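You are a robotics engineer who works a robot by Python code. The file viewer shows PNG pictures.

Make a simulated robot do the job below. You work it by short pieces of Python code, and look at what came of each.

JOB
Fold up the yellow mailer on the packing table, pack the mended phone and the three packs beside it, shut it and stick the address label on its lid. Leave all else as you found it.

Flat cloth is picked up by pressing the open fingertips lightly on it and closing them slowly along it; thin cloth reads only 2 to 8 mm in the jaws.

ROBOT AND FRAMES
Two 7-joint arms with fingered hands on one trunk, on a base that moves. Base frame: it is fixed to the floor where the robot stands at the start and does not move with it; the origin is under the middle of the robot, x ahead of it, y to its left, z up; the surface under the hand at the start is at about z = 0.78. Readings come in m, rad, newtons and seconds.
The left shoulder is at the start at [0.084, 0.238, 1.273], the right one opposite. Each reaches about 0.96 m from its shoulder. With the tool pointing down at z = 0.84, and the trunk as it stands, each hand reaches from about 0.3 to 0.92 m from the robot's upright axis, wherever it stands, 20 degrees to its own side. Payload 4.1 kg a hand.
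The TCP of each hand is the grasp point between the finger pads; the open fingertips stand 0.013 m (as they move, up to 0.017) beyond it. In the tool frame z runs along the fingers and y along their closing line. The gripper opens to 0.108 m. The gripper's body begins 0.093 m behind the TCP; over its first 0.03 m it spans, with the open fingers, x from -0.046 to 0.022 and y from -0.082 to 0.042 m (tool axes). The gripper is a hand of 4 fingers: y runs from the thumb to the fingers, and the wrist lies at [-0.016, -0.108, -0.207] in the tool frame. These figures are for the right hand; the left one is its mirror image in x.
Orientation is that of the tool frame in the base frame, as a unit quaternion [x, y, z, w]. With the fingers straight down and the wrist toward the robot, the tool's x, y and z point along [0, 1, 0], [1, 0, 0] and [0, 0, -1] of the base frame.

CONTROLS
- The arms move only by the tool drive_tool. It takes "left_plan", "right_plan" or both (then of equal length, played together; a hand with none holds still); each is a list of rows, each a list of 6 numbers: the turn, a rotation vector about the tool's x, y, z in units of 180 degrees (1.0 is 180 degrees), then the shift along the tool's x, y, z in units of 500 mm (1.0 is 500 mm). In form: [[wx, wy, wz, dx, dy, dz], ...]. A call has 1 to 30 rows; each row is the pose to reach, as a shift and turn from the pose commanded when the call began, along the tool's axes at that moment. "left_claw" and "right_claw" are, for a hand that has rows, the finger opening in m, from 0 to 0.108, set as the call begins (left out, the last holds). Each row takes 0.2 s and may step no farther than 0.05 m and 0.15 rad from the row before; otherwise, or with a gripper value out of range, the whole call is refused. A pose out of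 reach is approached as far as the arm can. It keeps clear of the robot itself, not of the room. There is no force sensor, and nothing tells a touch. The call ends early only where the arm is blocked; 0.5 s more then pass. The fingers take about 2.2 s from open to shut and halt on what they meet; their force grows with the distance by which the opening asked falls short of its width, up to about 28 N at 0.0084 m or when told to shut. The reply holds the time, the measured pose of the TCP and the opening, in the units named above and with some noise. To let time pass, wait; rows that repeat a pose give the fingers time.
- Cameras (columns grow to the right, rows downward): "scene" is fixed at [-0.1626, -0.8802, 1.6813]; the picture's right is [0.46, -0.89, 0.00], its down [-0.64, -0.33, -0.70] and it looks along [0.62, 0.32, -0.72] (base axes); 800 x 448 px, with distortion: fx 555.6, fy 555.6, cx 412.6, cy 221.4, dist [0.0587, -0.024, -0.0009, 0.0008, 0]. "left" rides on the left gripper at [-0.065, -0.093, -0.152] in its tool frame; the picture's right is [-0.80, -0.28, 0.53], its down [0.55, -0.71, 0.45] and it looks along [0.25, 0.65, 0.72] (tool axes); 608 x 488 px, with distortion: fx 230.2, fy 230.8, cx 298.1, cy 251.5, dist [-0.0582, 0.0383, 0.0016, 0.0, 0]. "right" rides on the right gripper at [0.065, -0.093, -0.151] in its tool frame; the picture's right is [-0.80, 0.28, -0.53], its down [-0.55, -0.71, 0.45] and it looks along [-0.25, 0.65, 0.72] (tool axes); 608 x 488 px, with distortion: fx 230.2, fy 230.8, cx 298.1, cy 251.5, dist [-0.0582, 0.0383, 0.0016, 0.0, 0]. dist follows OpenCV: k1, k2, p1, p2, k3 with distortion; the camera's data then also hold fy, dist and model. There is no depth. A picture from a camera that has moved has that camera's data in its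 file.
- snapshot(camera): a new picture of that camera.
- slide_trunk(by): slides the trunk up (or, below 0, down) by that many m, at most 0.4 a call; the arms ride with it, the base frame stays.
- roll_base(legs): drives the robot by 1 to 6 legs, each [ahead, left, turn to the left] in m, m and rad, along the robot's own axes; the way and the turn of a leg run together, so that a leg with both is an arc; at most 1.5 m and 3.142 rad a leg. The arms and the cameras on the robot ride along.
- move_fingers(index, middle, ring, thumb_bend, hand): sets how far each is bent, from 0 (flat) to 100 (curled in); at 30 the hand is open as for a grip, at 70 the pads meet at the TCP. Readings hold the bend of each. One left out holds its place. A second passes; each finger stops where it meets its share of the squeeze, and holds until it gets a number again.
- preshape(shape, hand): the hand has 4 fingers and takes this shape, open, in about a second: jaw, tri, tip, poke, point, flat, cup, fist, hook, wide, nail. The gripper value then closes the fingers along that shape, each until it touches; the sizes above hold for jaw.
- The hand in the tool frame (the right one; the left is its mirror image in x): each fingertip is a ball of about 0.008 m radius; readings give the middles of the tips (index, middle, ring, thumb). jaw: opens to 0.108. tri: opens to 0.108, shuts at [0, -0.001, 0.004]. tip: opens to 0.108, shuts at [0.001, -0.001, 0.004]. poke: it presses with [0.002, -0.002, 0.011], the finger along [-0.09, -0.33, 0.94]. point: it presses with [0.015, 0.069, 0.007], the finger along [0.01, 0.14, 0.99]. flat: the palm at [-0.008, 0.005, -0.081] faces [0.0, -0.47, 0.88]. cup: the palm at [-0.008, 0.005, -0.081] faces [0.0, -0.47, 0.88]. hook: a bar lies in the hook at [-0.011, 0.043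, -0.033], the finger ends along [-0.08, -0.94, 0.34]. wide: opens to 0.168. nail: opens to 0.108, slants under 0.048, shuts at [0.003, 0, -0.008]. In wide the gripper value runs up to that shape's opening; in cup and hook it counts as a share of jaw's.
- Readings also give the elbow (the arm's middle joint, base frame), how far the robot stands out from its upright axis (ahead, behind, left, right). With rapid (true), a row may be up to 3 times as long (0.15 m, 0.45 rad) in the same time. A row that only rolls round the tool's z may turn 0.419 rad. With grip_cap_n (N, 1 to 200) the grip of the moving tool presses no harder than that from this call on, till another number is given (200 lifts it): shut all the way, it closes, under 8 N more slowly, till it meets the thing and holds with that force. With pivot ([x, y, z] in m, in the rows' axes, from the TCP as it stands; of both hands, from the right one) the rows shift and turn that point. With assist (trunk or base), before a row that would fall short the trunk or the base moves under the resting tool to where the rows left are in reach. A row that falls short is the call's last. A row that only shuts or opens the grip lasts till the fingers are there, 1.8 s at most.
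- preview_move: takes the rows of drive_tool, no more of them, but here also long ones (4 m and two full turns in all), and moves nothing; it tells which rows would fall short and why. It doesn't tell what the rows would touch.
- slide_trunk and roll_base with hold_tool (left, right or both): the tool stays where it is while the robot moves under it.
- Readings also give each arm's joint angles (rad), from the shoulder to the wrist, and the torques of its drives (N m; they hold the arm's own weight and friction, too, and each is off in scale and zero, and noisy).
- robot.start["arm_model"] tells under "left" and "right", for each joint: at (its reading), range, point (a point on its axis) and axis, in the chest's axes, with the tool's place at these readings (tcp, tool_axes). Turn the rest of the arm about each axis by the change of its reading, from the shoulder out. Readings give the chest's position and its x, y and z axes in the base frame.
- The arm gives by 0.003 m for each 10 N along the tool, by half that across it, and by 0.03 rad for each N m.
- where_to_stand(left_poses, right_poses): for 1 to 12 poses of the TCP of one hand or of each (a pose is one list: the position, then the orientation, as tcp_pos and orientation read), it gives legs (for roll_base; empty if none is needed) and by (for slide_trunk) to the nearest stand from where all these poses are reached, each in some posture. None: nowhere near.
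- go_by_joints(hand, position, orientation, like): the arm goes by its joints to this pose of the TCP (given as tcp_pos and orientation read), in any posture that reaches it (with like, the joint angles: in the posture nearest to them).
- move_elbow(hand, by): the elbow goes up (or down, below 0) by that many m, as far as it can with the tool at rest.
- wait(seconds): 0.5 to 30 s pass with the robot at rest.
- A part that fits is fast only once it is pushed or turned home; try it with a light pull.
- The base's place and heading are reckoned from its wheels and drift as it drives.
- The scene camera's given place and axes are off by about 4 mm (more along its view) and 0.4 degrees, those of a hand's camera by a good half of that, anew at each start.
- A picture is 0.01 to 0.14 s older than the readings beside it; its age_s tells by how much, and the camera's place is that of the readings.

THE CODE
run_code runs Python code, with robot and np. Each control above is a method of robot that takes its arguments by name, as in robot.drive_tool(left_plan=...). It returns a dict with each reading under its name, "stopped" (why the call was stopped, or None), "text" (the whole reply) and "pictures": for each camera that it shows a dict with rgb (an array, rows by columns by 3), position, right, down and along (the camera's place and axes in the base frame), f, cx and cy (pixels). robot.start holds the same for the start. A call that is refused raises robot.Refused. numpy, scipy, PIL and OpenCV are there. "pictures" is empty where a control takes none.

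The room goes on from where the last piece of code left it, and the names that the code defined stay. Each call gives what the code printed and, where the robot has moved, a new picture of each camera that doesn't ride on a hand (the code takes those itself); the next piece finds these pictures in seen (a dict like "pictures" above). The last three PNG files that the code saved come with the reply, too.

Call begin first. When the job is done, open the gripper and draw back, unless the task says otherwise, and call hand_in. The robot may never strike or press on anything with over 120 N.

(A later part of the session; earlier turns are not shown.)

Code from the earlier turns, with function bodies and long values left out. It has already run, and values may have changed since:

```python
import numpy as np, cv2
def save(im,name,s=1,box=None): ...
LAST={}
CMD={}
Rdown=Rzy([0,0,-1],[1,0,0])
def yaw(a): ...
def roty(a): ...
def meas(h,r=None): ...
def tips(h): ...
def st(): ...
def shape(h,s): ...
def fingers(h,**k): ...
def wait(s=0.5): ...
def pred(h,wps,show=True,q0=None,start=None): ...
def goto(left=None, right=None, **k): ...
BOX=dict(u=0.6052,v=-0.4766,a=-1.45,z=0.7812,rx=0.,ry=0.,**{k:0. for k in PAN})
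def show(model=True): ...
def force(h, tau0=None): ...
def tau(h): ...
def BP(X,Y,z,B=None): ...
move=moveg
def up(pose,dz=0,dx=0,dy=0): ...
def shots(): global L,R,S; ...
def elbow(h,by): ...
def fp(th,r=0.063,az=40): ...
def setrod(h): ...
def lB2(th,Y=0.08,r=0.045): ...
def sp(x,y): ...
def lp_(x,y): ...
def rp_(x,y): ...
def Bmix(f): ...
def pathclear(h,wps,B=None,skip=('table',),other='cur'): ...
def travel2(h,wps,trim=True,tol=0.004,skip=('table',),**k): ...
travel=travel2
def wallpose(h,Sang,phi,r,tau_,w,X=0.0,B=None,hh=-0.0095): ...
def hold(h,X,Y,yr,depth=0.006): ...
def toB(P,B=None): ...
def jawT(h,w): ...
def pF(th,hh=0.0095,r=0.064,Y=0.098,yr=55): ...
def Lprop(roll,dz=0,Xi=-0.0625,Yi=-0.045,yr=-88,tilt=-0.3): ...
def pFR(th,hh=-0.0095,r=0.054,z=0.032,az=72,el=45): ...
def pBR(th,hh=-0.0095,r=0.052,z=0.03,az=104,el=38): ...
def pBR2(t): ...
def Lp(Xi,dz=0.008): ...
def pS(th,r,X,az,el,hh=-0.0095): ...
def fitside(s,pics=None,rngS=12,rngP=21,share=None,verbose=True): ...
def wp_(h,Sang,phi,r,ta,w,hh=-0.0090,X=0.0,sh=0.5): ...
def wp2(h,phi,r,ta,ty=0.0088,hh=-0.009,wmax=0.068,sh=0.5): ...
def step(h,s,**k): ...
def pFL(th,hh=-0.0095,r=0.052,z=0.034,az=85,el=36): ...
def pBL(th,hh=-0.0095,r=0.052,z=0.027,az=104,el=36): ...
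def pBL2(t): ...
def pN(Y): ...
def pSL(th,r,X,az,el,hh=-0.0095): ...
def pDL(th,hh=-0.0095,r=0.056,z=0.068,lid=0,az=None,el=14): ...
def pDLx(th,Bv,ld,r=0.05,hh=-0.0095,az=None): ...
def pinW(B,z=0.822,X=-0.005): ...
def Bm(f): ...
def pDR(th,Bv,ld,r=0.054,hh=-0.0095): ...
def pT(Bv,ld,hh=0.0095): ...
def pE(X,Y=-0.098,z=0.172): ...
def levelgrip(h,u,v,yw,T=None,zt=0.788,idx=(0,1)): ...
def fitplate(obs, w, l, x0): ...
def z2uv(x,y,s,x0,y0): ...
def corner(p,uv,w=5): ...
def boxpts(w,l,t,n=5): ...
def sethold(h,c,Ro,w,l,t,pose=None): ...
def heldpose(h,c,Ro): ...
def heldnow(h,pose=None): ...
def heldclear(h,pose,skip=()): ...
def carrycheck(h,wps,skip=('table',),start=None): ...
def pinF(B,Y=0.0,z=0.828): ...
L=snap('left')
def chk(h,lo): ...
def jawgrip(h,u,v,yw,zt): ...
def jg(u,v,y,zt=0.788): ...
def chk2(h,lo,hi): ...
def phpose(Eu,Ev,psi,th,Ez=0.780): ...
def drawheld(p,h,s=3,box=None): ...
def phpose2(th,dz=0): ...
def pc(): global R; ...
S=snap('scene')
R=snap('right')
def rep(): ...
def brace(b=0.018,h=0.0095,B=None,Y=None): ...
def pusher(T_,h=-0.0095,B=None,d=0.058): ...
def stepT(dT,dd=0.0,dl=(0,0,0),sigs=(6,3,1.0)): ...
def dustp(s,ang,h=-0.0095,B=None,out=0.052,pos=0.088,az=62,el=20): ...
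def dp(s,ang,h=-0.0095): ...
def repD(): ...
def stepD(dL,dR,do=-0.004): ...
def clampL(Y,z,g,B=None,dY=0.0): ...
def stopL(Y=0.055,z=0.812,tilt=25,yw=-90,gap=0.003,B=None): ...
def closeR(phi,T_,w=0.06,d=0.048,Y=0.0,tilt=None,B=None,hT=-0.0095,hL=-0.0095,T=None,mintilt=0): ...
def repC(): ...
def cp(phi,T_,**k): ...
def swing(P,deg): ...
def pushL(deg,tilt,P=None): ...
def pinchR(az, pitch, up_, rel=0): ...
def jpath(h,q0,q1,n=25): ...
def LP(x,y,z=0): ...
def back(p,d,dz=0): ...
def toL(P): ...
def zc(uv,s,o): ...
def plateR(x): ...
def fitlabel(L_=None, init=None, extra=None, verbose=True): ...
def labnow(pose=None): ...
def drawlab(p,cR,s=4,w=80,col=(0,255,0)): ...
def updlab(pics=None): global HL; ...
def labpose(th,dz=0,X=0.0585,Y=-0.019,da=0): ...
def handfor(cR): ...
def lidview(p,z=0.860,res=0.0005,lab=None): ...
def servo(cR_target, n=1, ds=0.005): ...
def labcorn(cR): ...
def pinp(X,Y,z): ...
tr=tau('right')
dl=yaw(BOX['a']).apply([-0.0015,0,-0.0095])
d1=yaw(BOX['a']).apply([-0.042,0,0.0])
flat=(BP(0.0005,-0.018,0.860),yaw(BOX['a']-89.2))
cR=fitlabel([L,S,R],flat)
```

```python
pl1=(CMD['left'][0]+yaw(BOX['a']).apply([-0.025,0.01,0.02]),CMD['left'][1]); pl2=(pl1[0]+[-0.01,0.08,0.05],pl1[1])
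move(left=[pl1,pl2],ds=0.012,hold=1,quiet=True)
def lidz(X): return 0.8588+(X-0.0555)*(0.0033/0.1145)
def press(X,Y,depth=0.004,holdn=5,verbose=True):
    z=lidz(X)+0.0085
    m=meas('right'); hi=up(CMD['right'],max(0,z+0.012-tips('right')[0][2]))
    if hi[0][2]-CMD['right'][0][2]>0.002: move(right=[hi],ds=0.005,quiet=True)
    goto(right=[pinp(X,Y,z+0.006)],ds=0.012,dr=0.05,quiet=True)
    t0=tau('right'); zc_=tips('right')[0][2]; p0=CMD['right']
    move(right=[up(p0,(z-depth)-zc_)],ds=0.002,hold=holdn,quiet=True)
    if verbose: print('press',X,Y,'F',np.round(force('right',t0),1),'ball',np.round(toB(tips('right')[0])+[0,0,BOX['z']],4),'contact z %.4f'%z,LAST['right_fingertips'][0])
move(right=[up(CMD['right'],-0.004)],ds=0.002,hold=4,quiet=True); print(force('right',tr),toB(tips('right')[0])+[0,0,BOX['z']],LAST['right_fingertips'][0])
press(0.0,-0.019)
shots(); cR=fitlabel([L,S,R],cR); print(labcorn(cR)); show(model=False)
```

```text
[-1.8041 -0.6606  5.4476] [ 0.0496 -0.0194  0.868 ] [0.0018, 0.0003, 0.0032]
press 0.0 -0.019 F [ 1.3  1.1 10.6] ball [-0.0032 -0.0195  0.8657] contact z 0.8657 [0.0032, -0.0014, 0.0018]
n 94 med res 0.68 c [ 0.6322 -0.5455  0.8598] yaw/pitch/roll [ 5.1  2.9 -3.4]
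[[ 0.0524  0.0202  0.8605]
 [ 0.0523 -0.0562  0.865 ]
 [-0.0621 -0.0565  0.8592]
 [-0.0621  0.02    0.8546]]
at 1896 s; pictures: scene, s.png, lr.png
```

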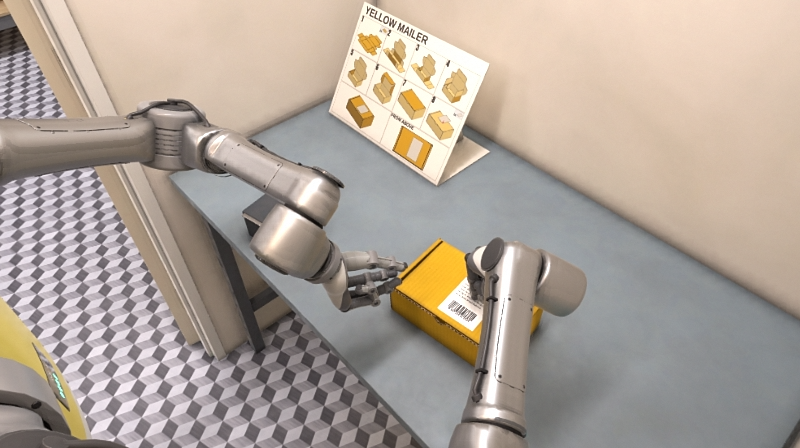

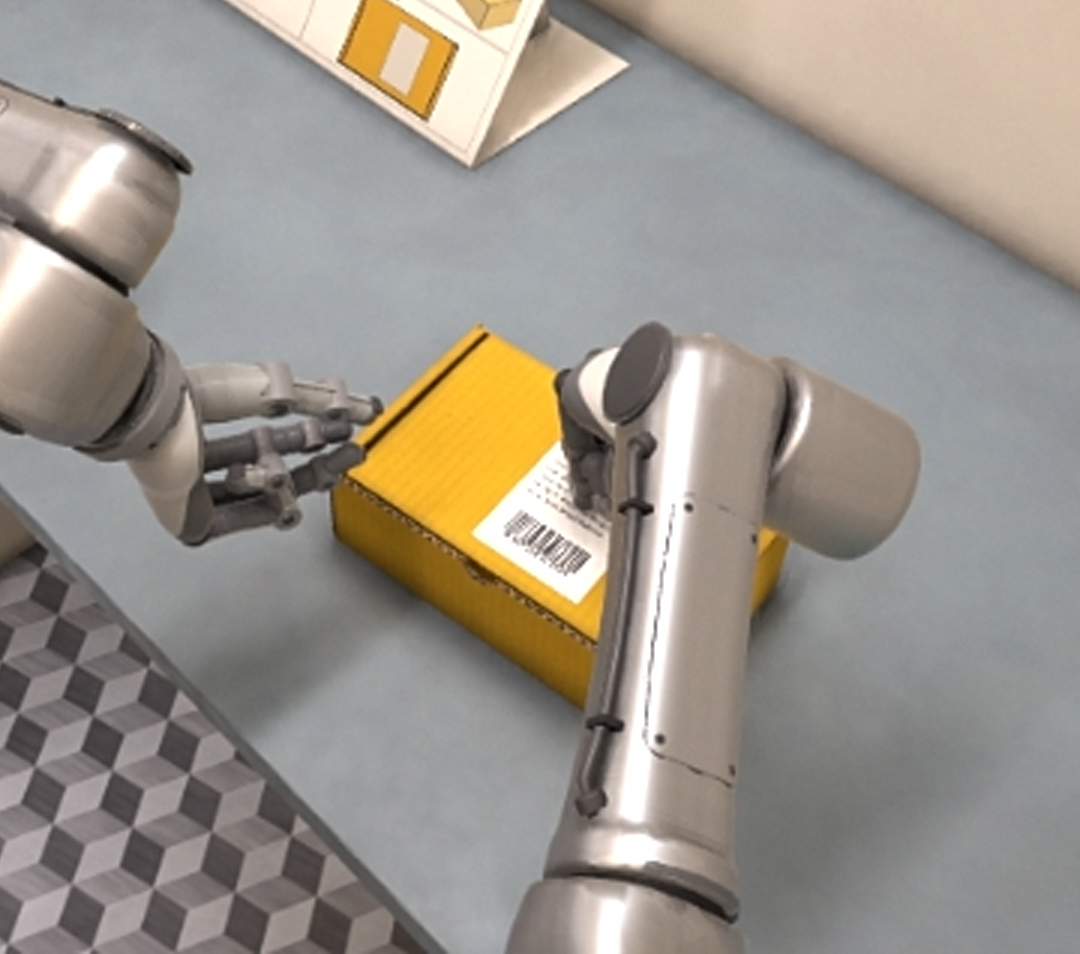

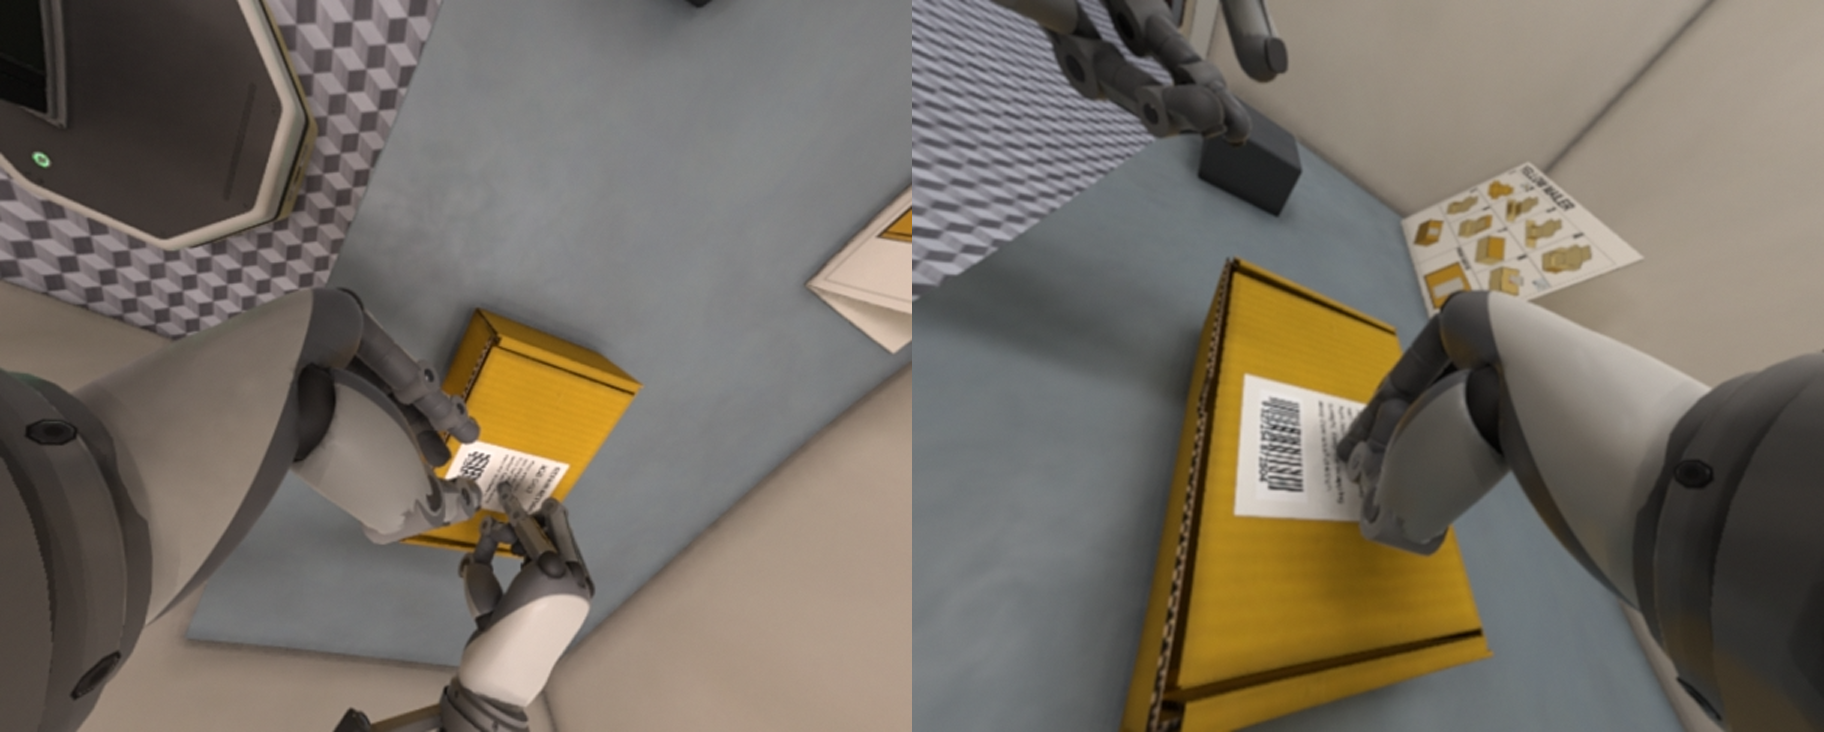

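```python
for X,Y in [(-0.043,-0.019),(-0.043,0.006),(-0.043,-0.044),(0.0,-0.044),(0.041,-0.044),(0.041,0.006),(0.0,0.006)]:
    press(X,Y,depth=0.004,holdn=5)
move(right=[up(CMD['right'],0.012),up(CMD['right'],0.07,0.01,-0.10)],ds=0.012,hold=2,quiet=True)
shots(); cR=fitlabel([L,S,R],flat); print(labcorn(cR)); show(model=False); save(np.hstack([lidview(p,z=0.858) for p in (L,S,R)]),'z1')
```

```text
press -0.043 -0.019 F [-2.2  0.4  8.1] ball [-0.0445 -0.0173  0.8642] contact z 0.8645 [0.0032, -0.0002, 0.003]
press -0.043 0.006 F [-1.6  0.8  8.2] ball [-0.0443  0.006   0.8629] contact z 0.8645 [0.0015, -0.0002, 0.0033]
press -0.043 -0.044 F [-0.   0.5  9.5] ball [-0.0446 -0.0435  0.8639] contact z 0.8645 [0.0021, 0.0004, 0.0036]
press 0.0 -0.044 F [0.2 1.5 6.7] ball [-0.0005 -0.0436  0.8662] contact z 0.8657 [0.0033, -0.0008, 0.0026]
press 0.041 -0.044 F [-0.8  1.  10. ] ball [ 0.0393 -0.0416  0.8695] contact z 0.8669 [0.0032, 0.0004, 0.0018]
press 0.041 0.006 F [ 0.6 -0.   5.3] ball [0.0388 0.0053 0.867 ] contact z 0.8669 [0.0024, -0.0002, 0.002]
press 0.0 0.006 F [-2.6 -0.3  7.6] ball [-0.0036  0.0043  0.8666] contact z 0.8657 [0.0031, -0.0001, 0.0028]
n 154 med res 0.46 c [ 0.6361 -0.5456  0.8571] yaw/pitch/roll [ 6.1  2.2 -0. ]
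[[ 0.0555  0.0209  0.8593]
 [ 0.057  -0.0557  0.8594]
 [-0.0575 -0.058   0.8549]
 [-0.059   0.0185  0.8549]]
at 1943 s; pictures: scene, s.png, lr.png, z1.png
```

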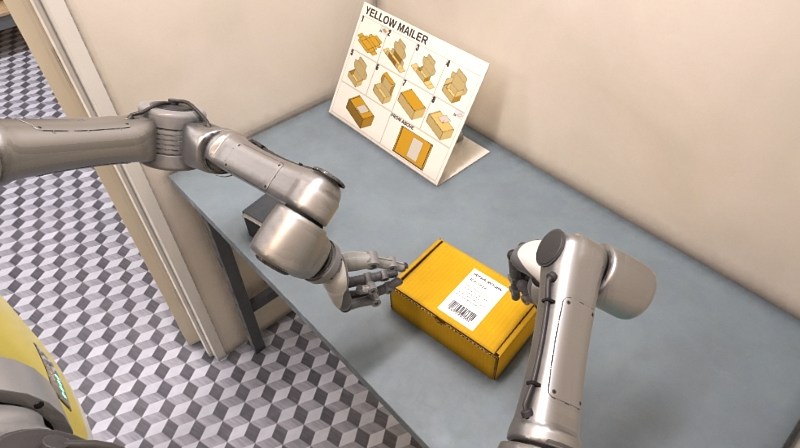

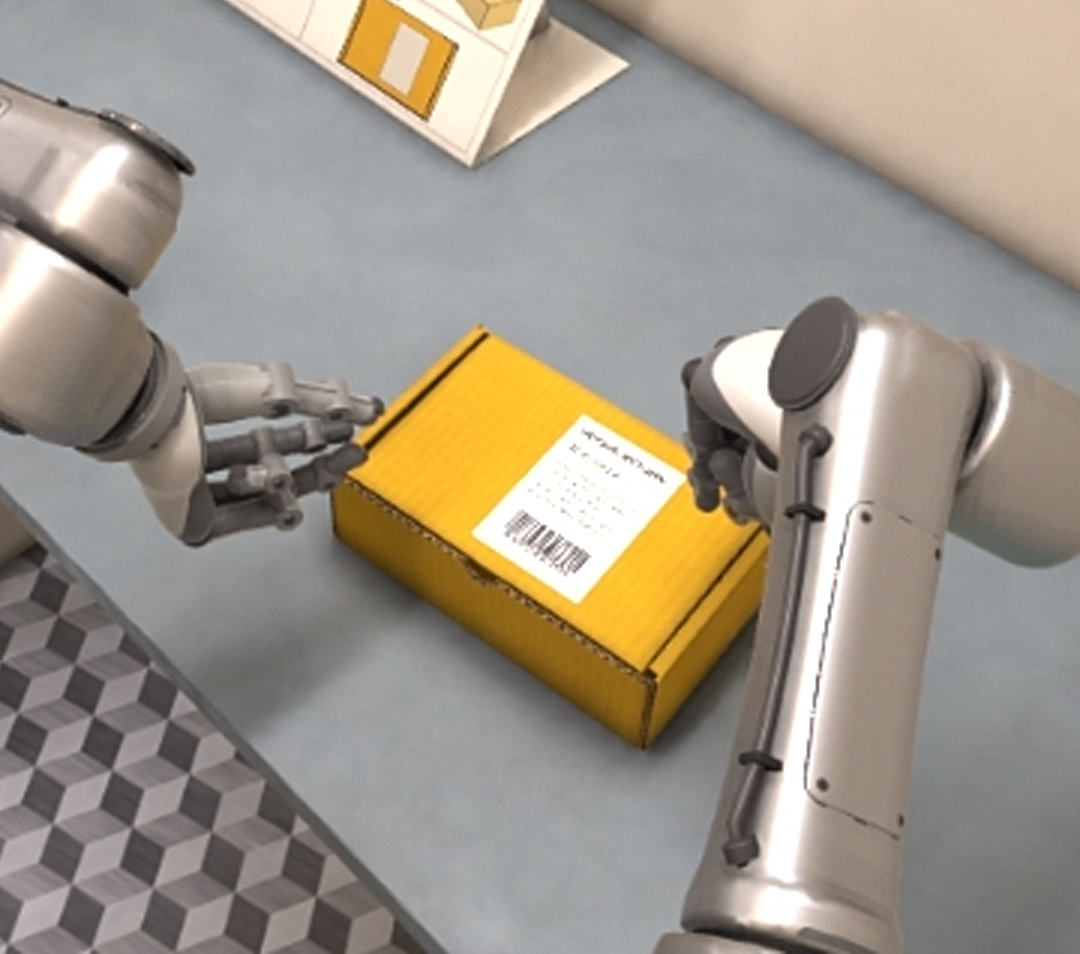

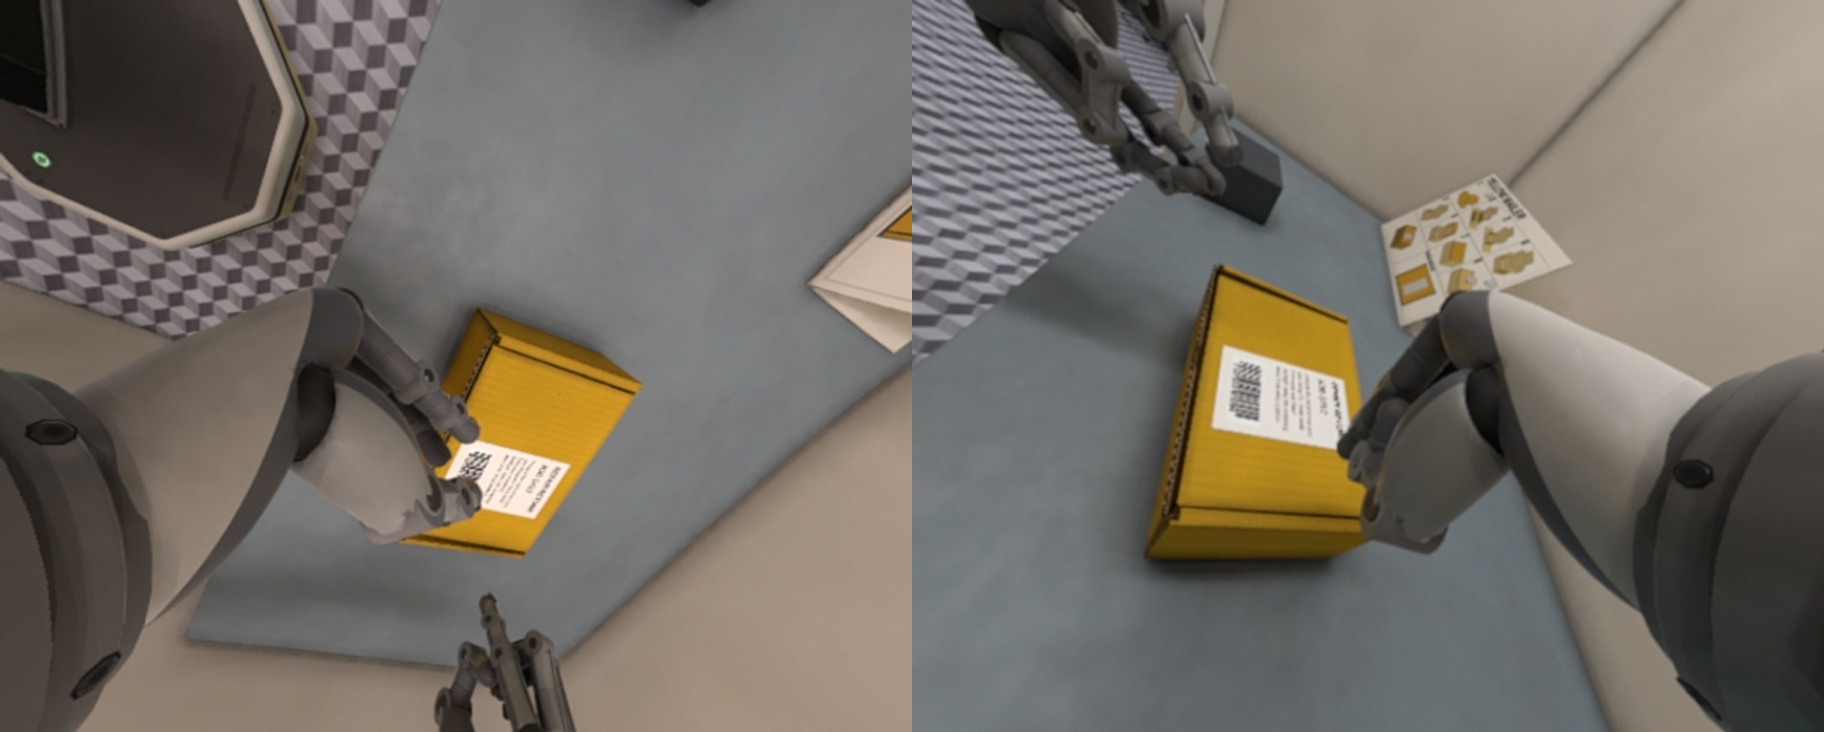

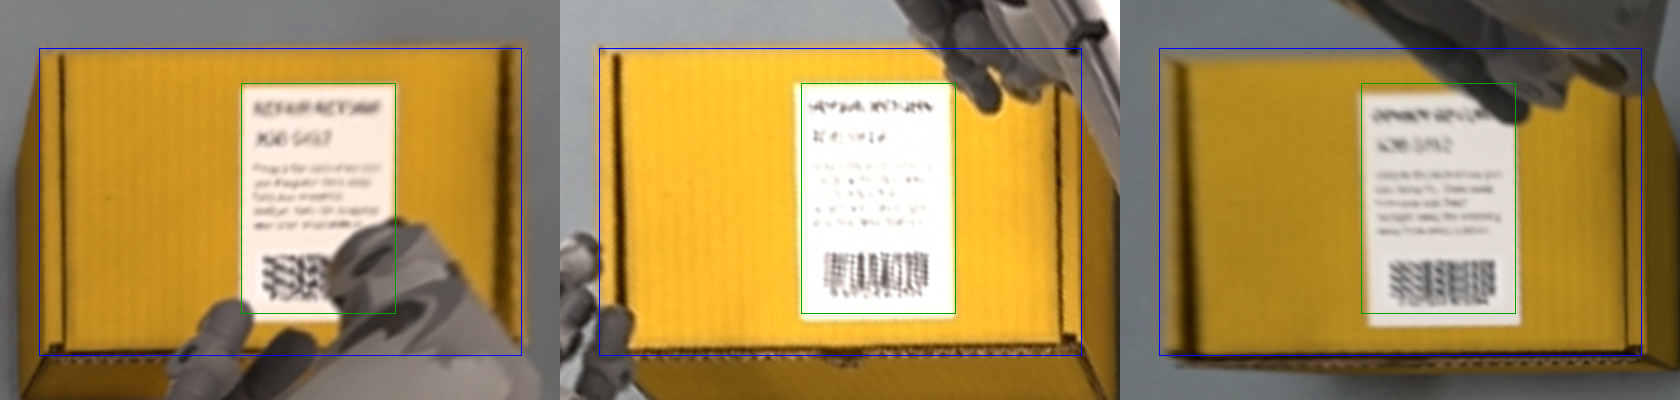

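```python
S0_=S; c_before=labcorn(cR); sbR=CMD['right']
press(-0.035,-0.019,depth=0.002,holdn=2)
t0=tau('right')
dd=yaw(BOX['a']).apply([0,0.010,0])
move(right=[(CMD['right'][0]+dd,CMD['right'][1])],ds=0.002,hold=2,quiet=True)
print('rub force change',np.round(force('right',t0),1),toB(tips('right')[0]))
move(right=[up(CMD['right'],0.015),sbR],ds=0.012,hold=2,quiet=True)
shots(); cR=fitlabel([L,S,R],flat); print(labcorn(cR)-c_before)
save(np.hstack([lidview(S0_,z=0.858),lidview(S,z=0.858),np.clip(128+2*(lidview(S,z=0.858).astype(int)-lidview(S0_,z=0.858)),0,255).astype(np.uint8)]),'z1')
```

```text
press -0.035 -0.019 F [-0.6  1.3  3.6] ball [-0.037  -0.0203  0.8641] contact z 0.8647 [0.0019, 0.001, 0.0034]
rub force change [-0.4 -3.5  2.2] [-0.0389 -0.0108  0.0839]
n 171 med res 0.73 c [ 0.635  -0.5458  0.8574] yaw/pitch/roll [ 5.9  2.4 -0.1]
[[-0.001  -0.0004  0.0005]
 [-0.0013 -0.0004  0.0006]
 [-0.0013  0.0001  0.0002]
 [-0.0009  0.0001  0.0001]]
at 1953 s; pictures: scene, z1.png
```

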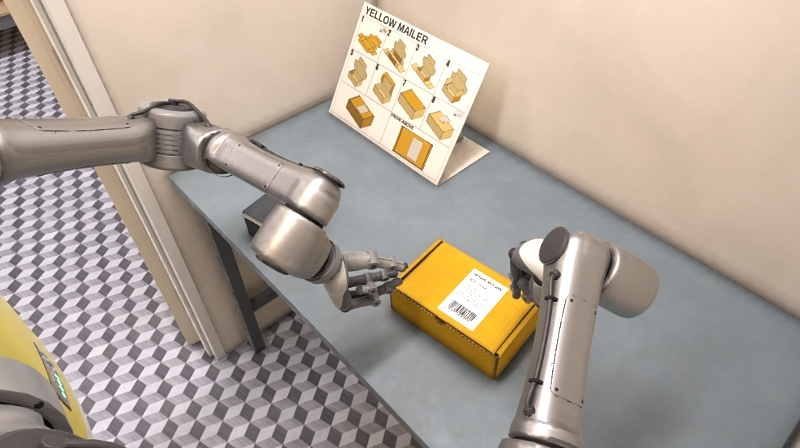

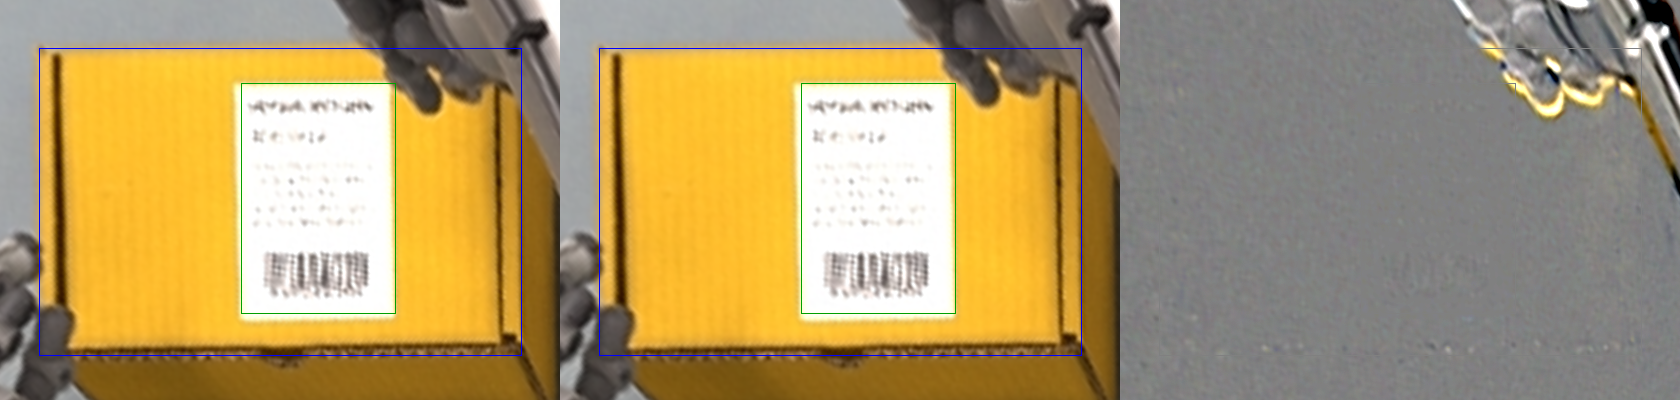

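```python
press(0.003,-0.019,depth=0.0075,holdn=10)
move(right=[up(CMD['right'],0.02),up(sbR,0.03,0.0,-0.02)],ds=0.012,hold=1,quiet=True)
pl3=up(CMD['left'],0.08,-0.01,0.03)
move(left=[pl3],ds=0.015,hold=1,quiet=True)
shape('left','jaw'); 
pR=(np.array([0.60,-0.74,1.02]),yaw(35)*roty(-15)*Rdown)
pred('right',[pR]); print(pathclear('right',[pR]))
travel('right',[pR],trim=False); shape('right','jaw'); st()
shots(); show(model=False); save(np.hstack([lidview(p,z=0.858) for p in (L,S,R)]),'z1')
```

```text
press 0.003 -0.019 F [-1.2 -0.3 12.6] ball [ 0.0015 -0.0173  0.8661] contact z 0.8658 [0.0032, 0.0, 0.0031]
right pred q [ 0.4   0.92 -0.24  1.95  1.1  -1.05 -0.02] ikerr 0.0000 marg 0.56 elbV -0.94 elbZmin 1.08
(np.float64(0.03436224428094169), 'wallR', 'elbow', array([ 0.6 , -0.74,  1.02]))
left [ 0.5045 -0.4326  1.034 ] z [ 0.86 -0.36 -0.36] y [-0.29  0.22 -0.93] open 0.1039 q [ 1.08  0.56 -1.    2.06 -2.4   1.66  1.03] elb [ 0.38 -0.07  1.16]
right [ 0.5988 -0.7423  1.019 ] z [ 0.21  0.15 -0.97] y [0.79 0.56 0.26] open 0.1043 q [ 0.39  0.64  0.01  1.95  0.99 -1.34 -0.18] elb [ 0.18 -0.87  1.01]
base [-0.055 -0.406 -0.923] chestz 1.2826 t 1970.2
at 1970 s; pictures: scene, s.png, lr.png, z1.png
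```

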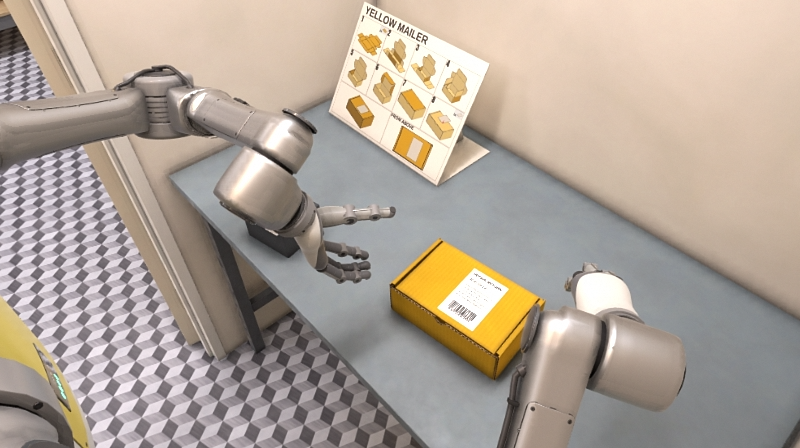

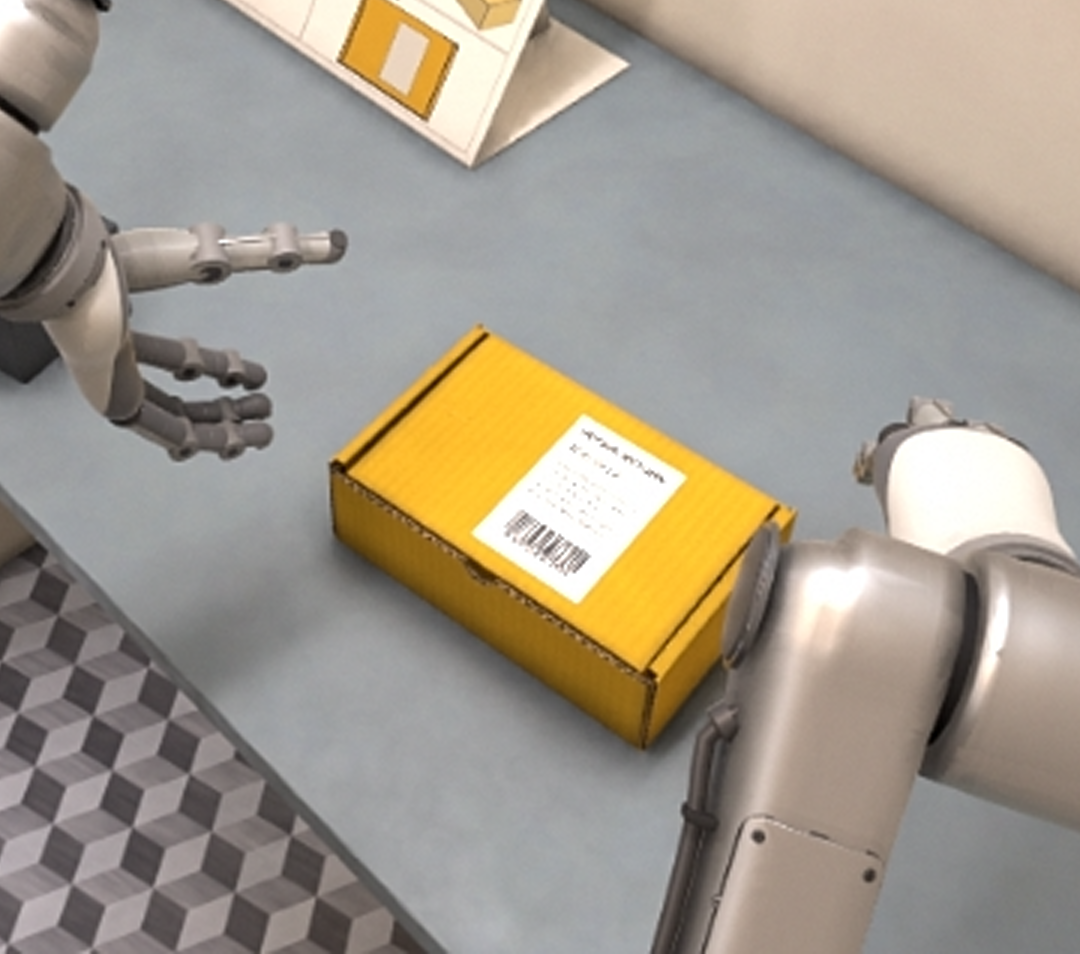

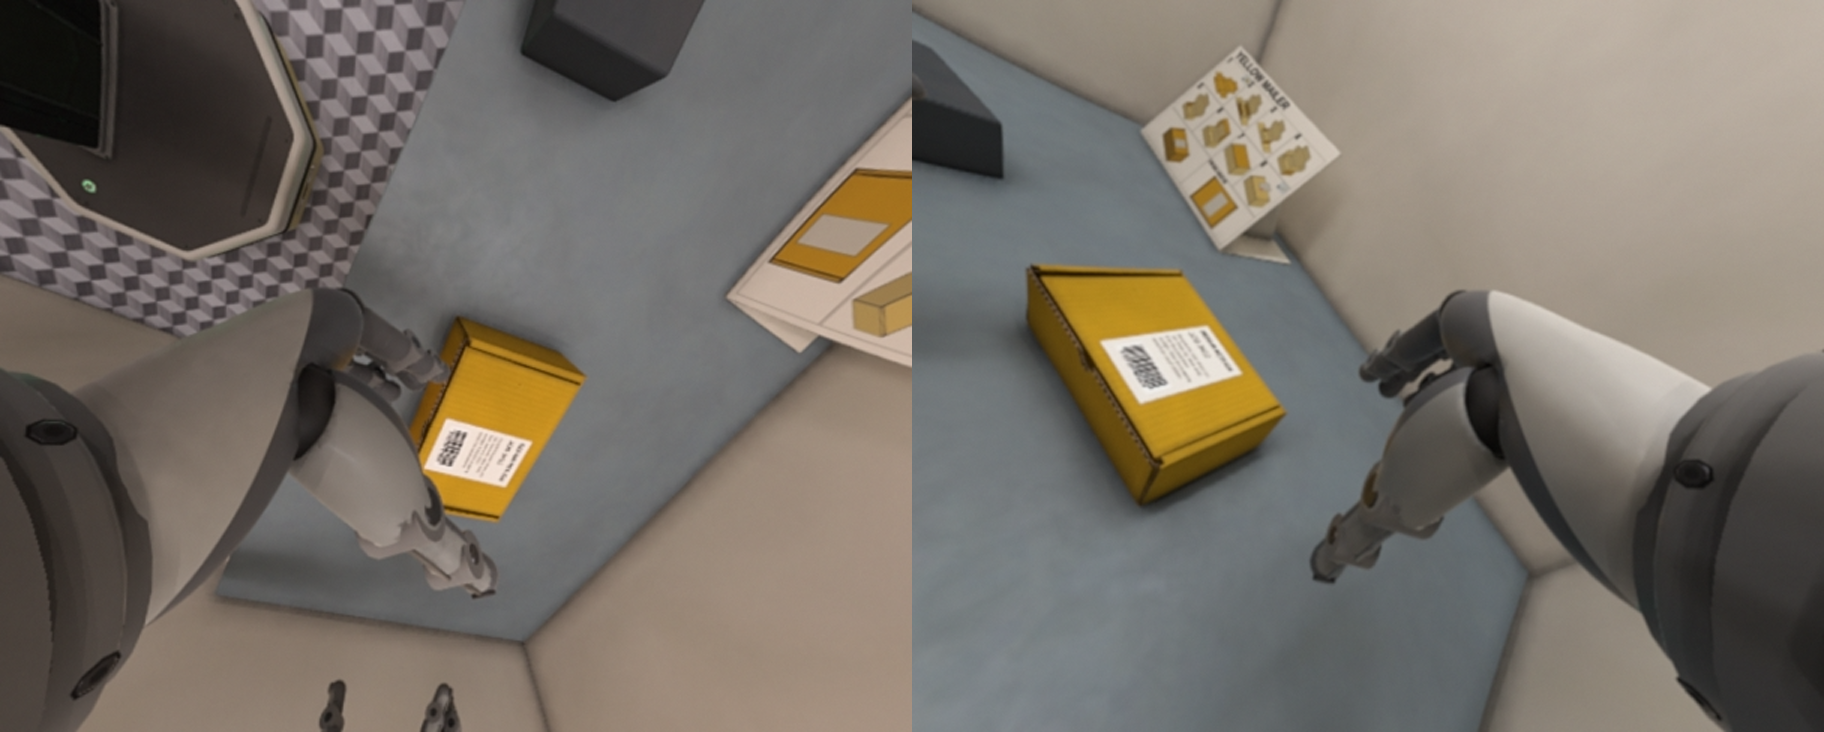

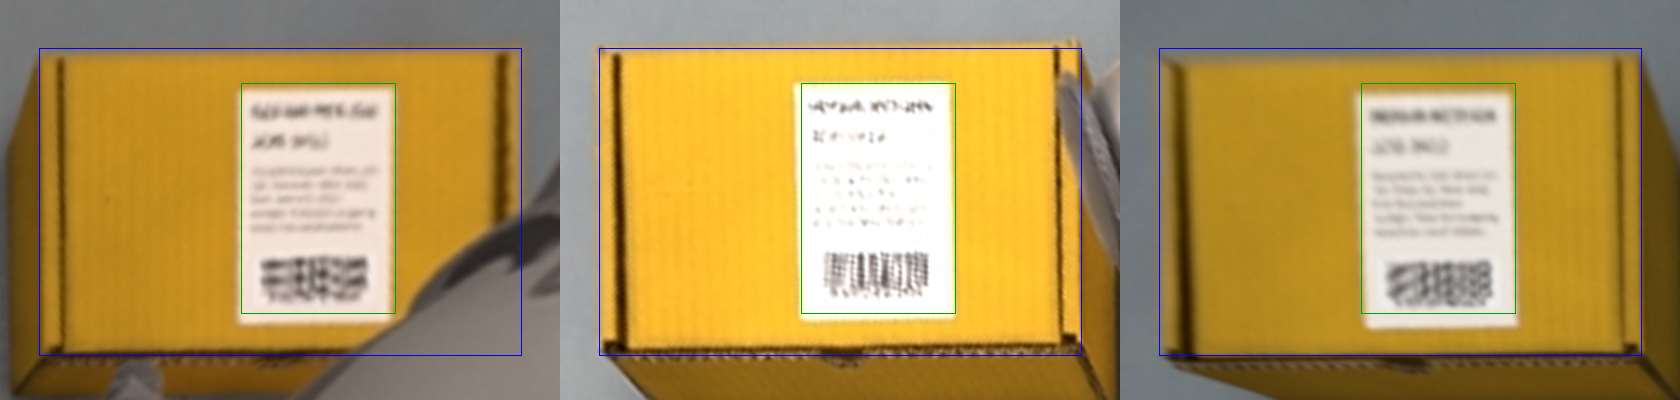

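```python
Sa=S
pl4=up(CMD['left'],0.10,0.0,0.0); pr4=up(CMD['right'],0.04,0.03,-0.04)
pred('left',[pl4]); pred('right',[pr4])
move(left=[pl4],ds=0.02,quiet=True); travel('right',[pr4],trim=False)
wait(15); st(); shots()
s0=robot.start['pictures']['scene']['rgb']
save(np.vstack([s0,S['rgb']]),'z',1.4)
d=np.clip(128+2*(lidview(S,z=0.858).astype(int)-lidview(Sa,z=0.858)),0,255).astype(np.uint8)
save(np.hstack([lidview(S,z=0.858),d]),'z1')
```

```text
left pred q [ 1.23  0.55 -0.86  2.06 -2.21  1.8   1.03] ikerr 0.0000 marg 0.20 elbV -0.07 elbZmin 1.17
right pred q [ 0.51  0.71  0.05  1.81  1.09 -1.37 -0.24] ikerr 0.0000 marg 0.60 elbV -0.89 elbZmin 1.02
left [ 0.505  -0.4333  1.1344] z [ 0.86 -0.36 -0.36] y [-0.29  0.22 -0.93] open 0.1039 q [ 1.27  0.59 -0.91  2.07 -2.18  1.75  1.07] elb [ 0.4  -0.08  1.24]
right [ 0.629  -0.7801  1.0584] z [ 0.21  0.15 -0.97] y [0.79 0.56 0.26] open 0.1038 q [ 0.5   0.71  0.05  1.82  1.09 -1.37 -0.23] elb [ 0.21 -0.88  1.05]
base [-0.055 -0.406 -0.923] chestz 1.2832 t 1988.6
at 1989 s; pictures: scene, z.png, z1.png
```

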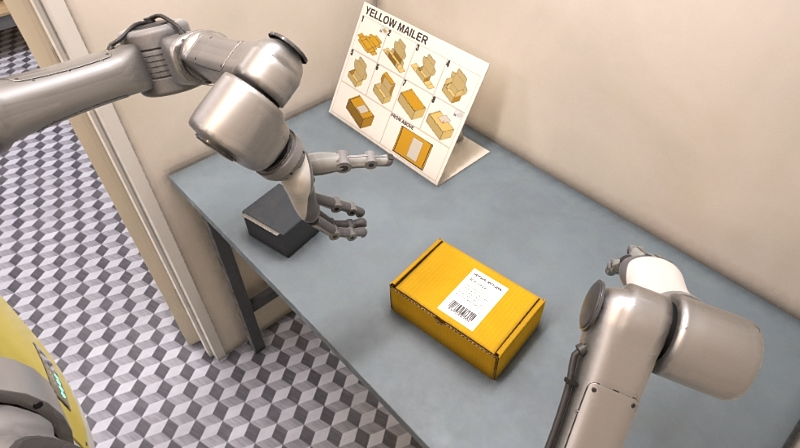

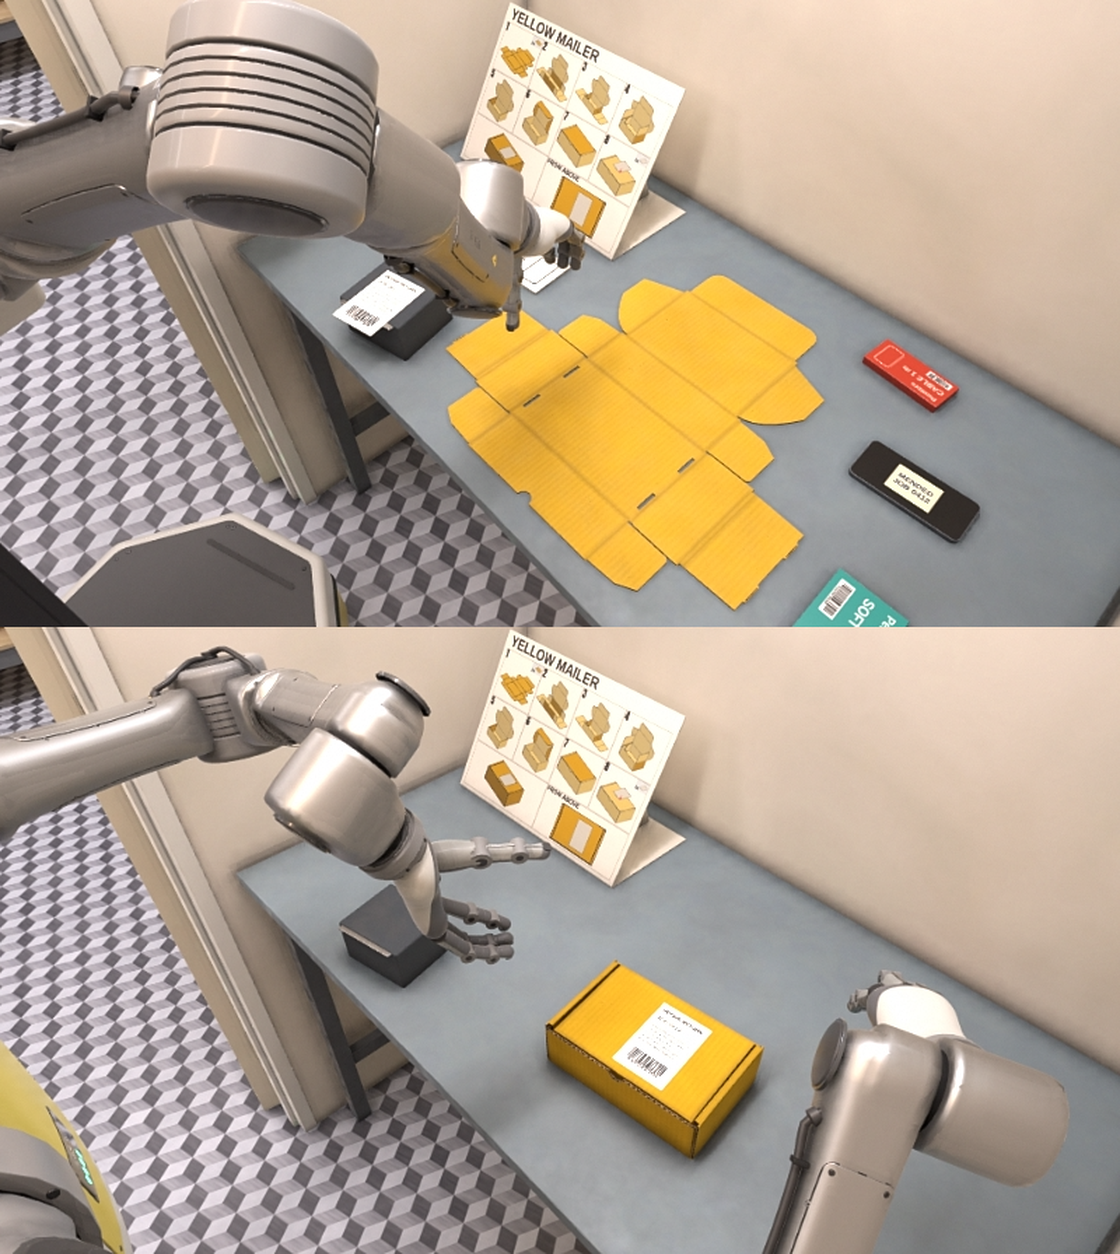

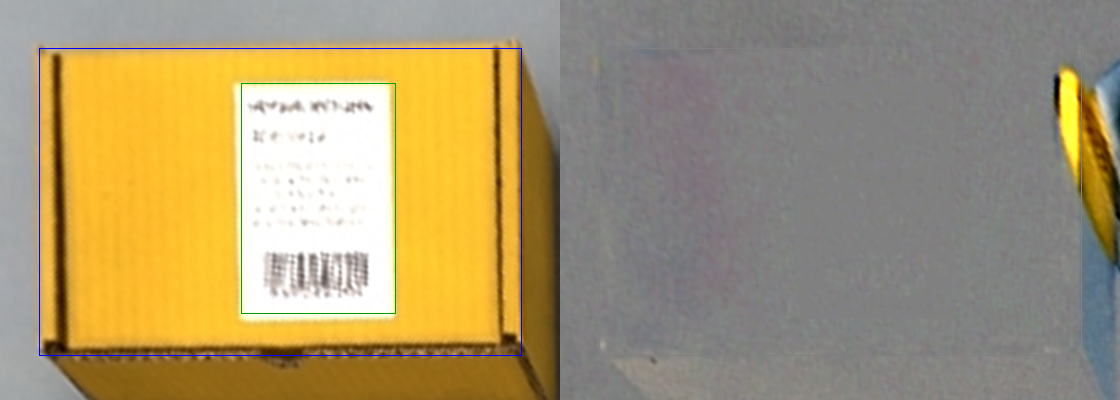

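Request:
hand_in()

```text
Handed in.
```

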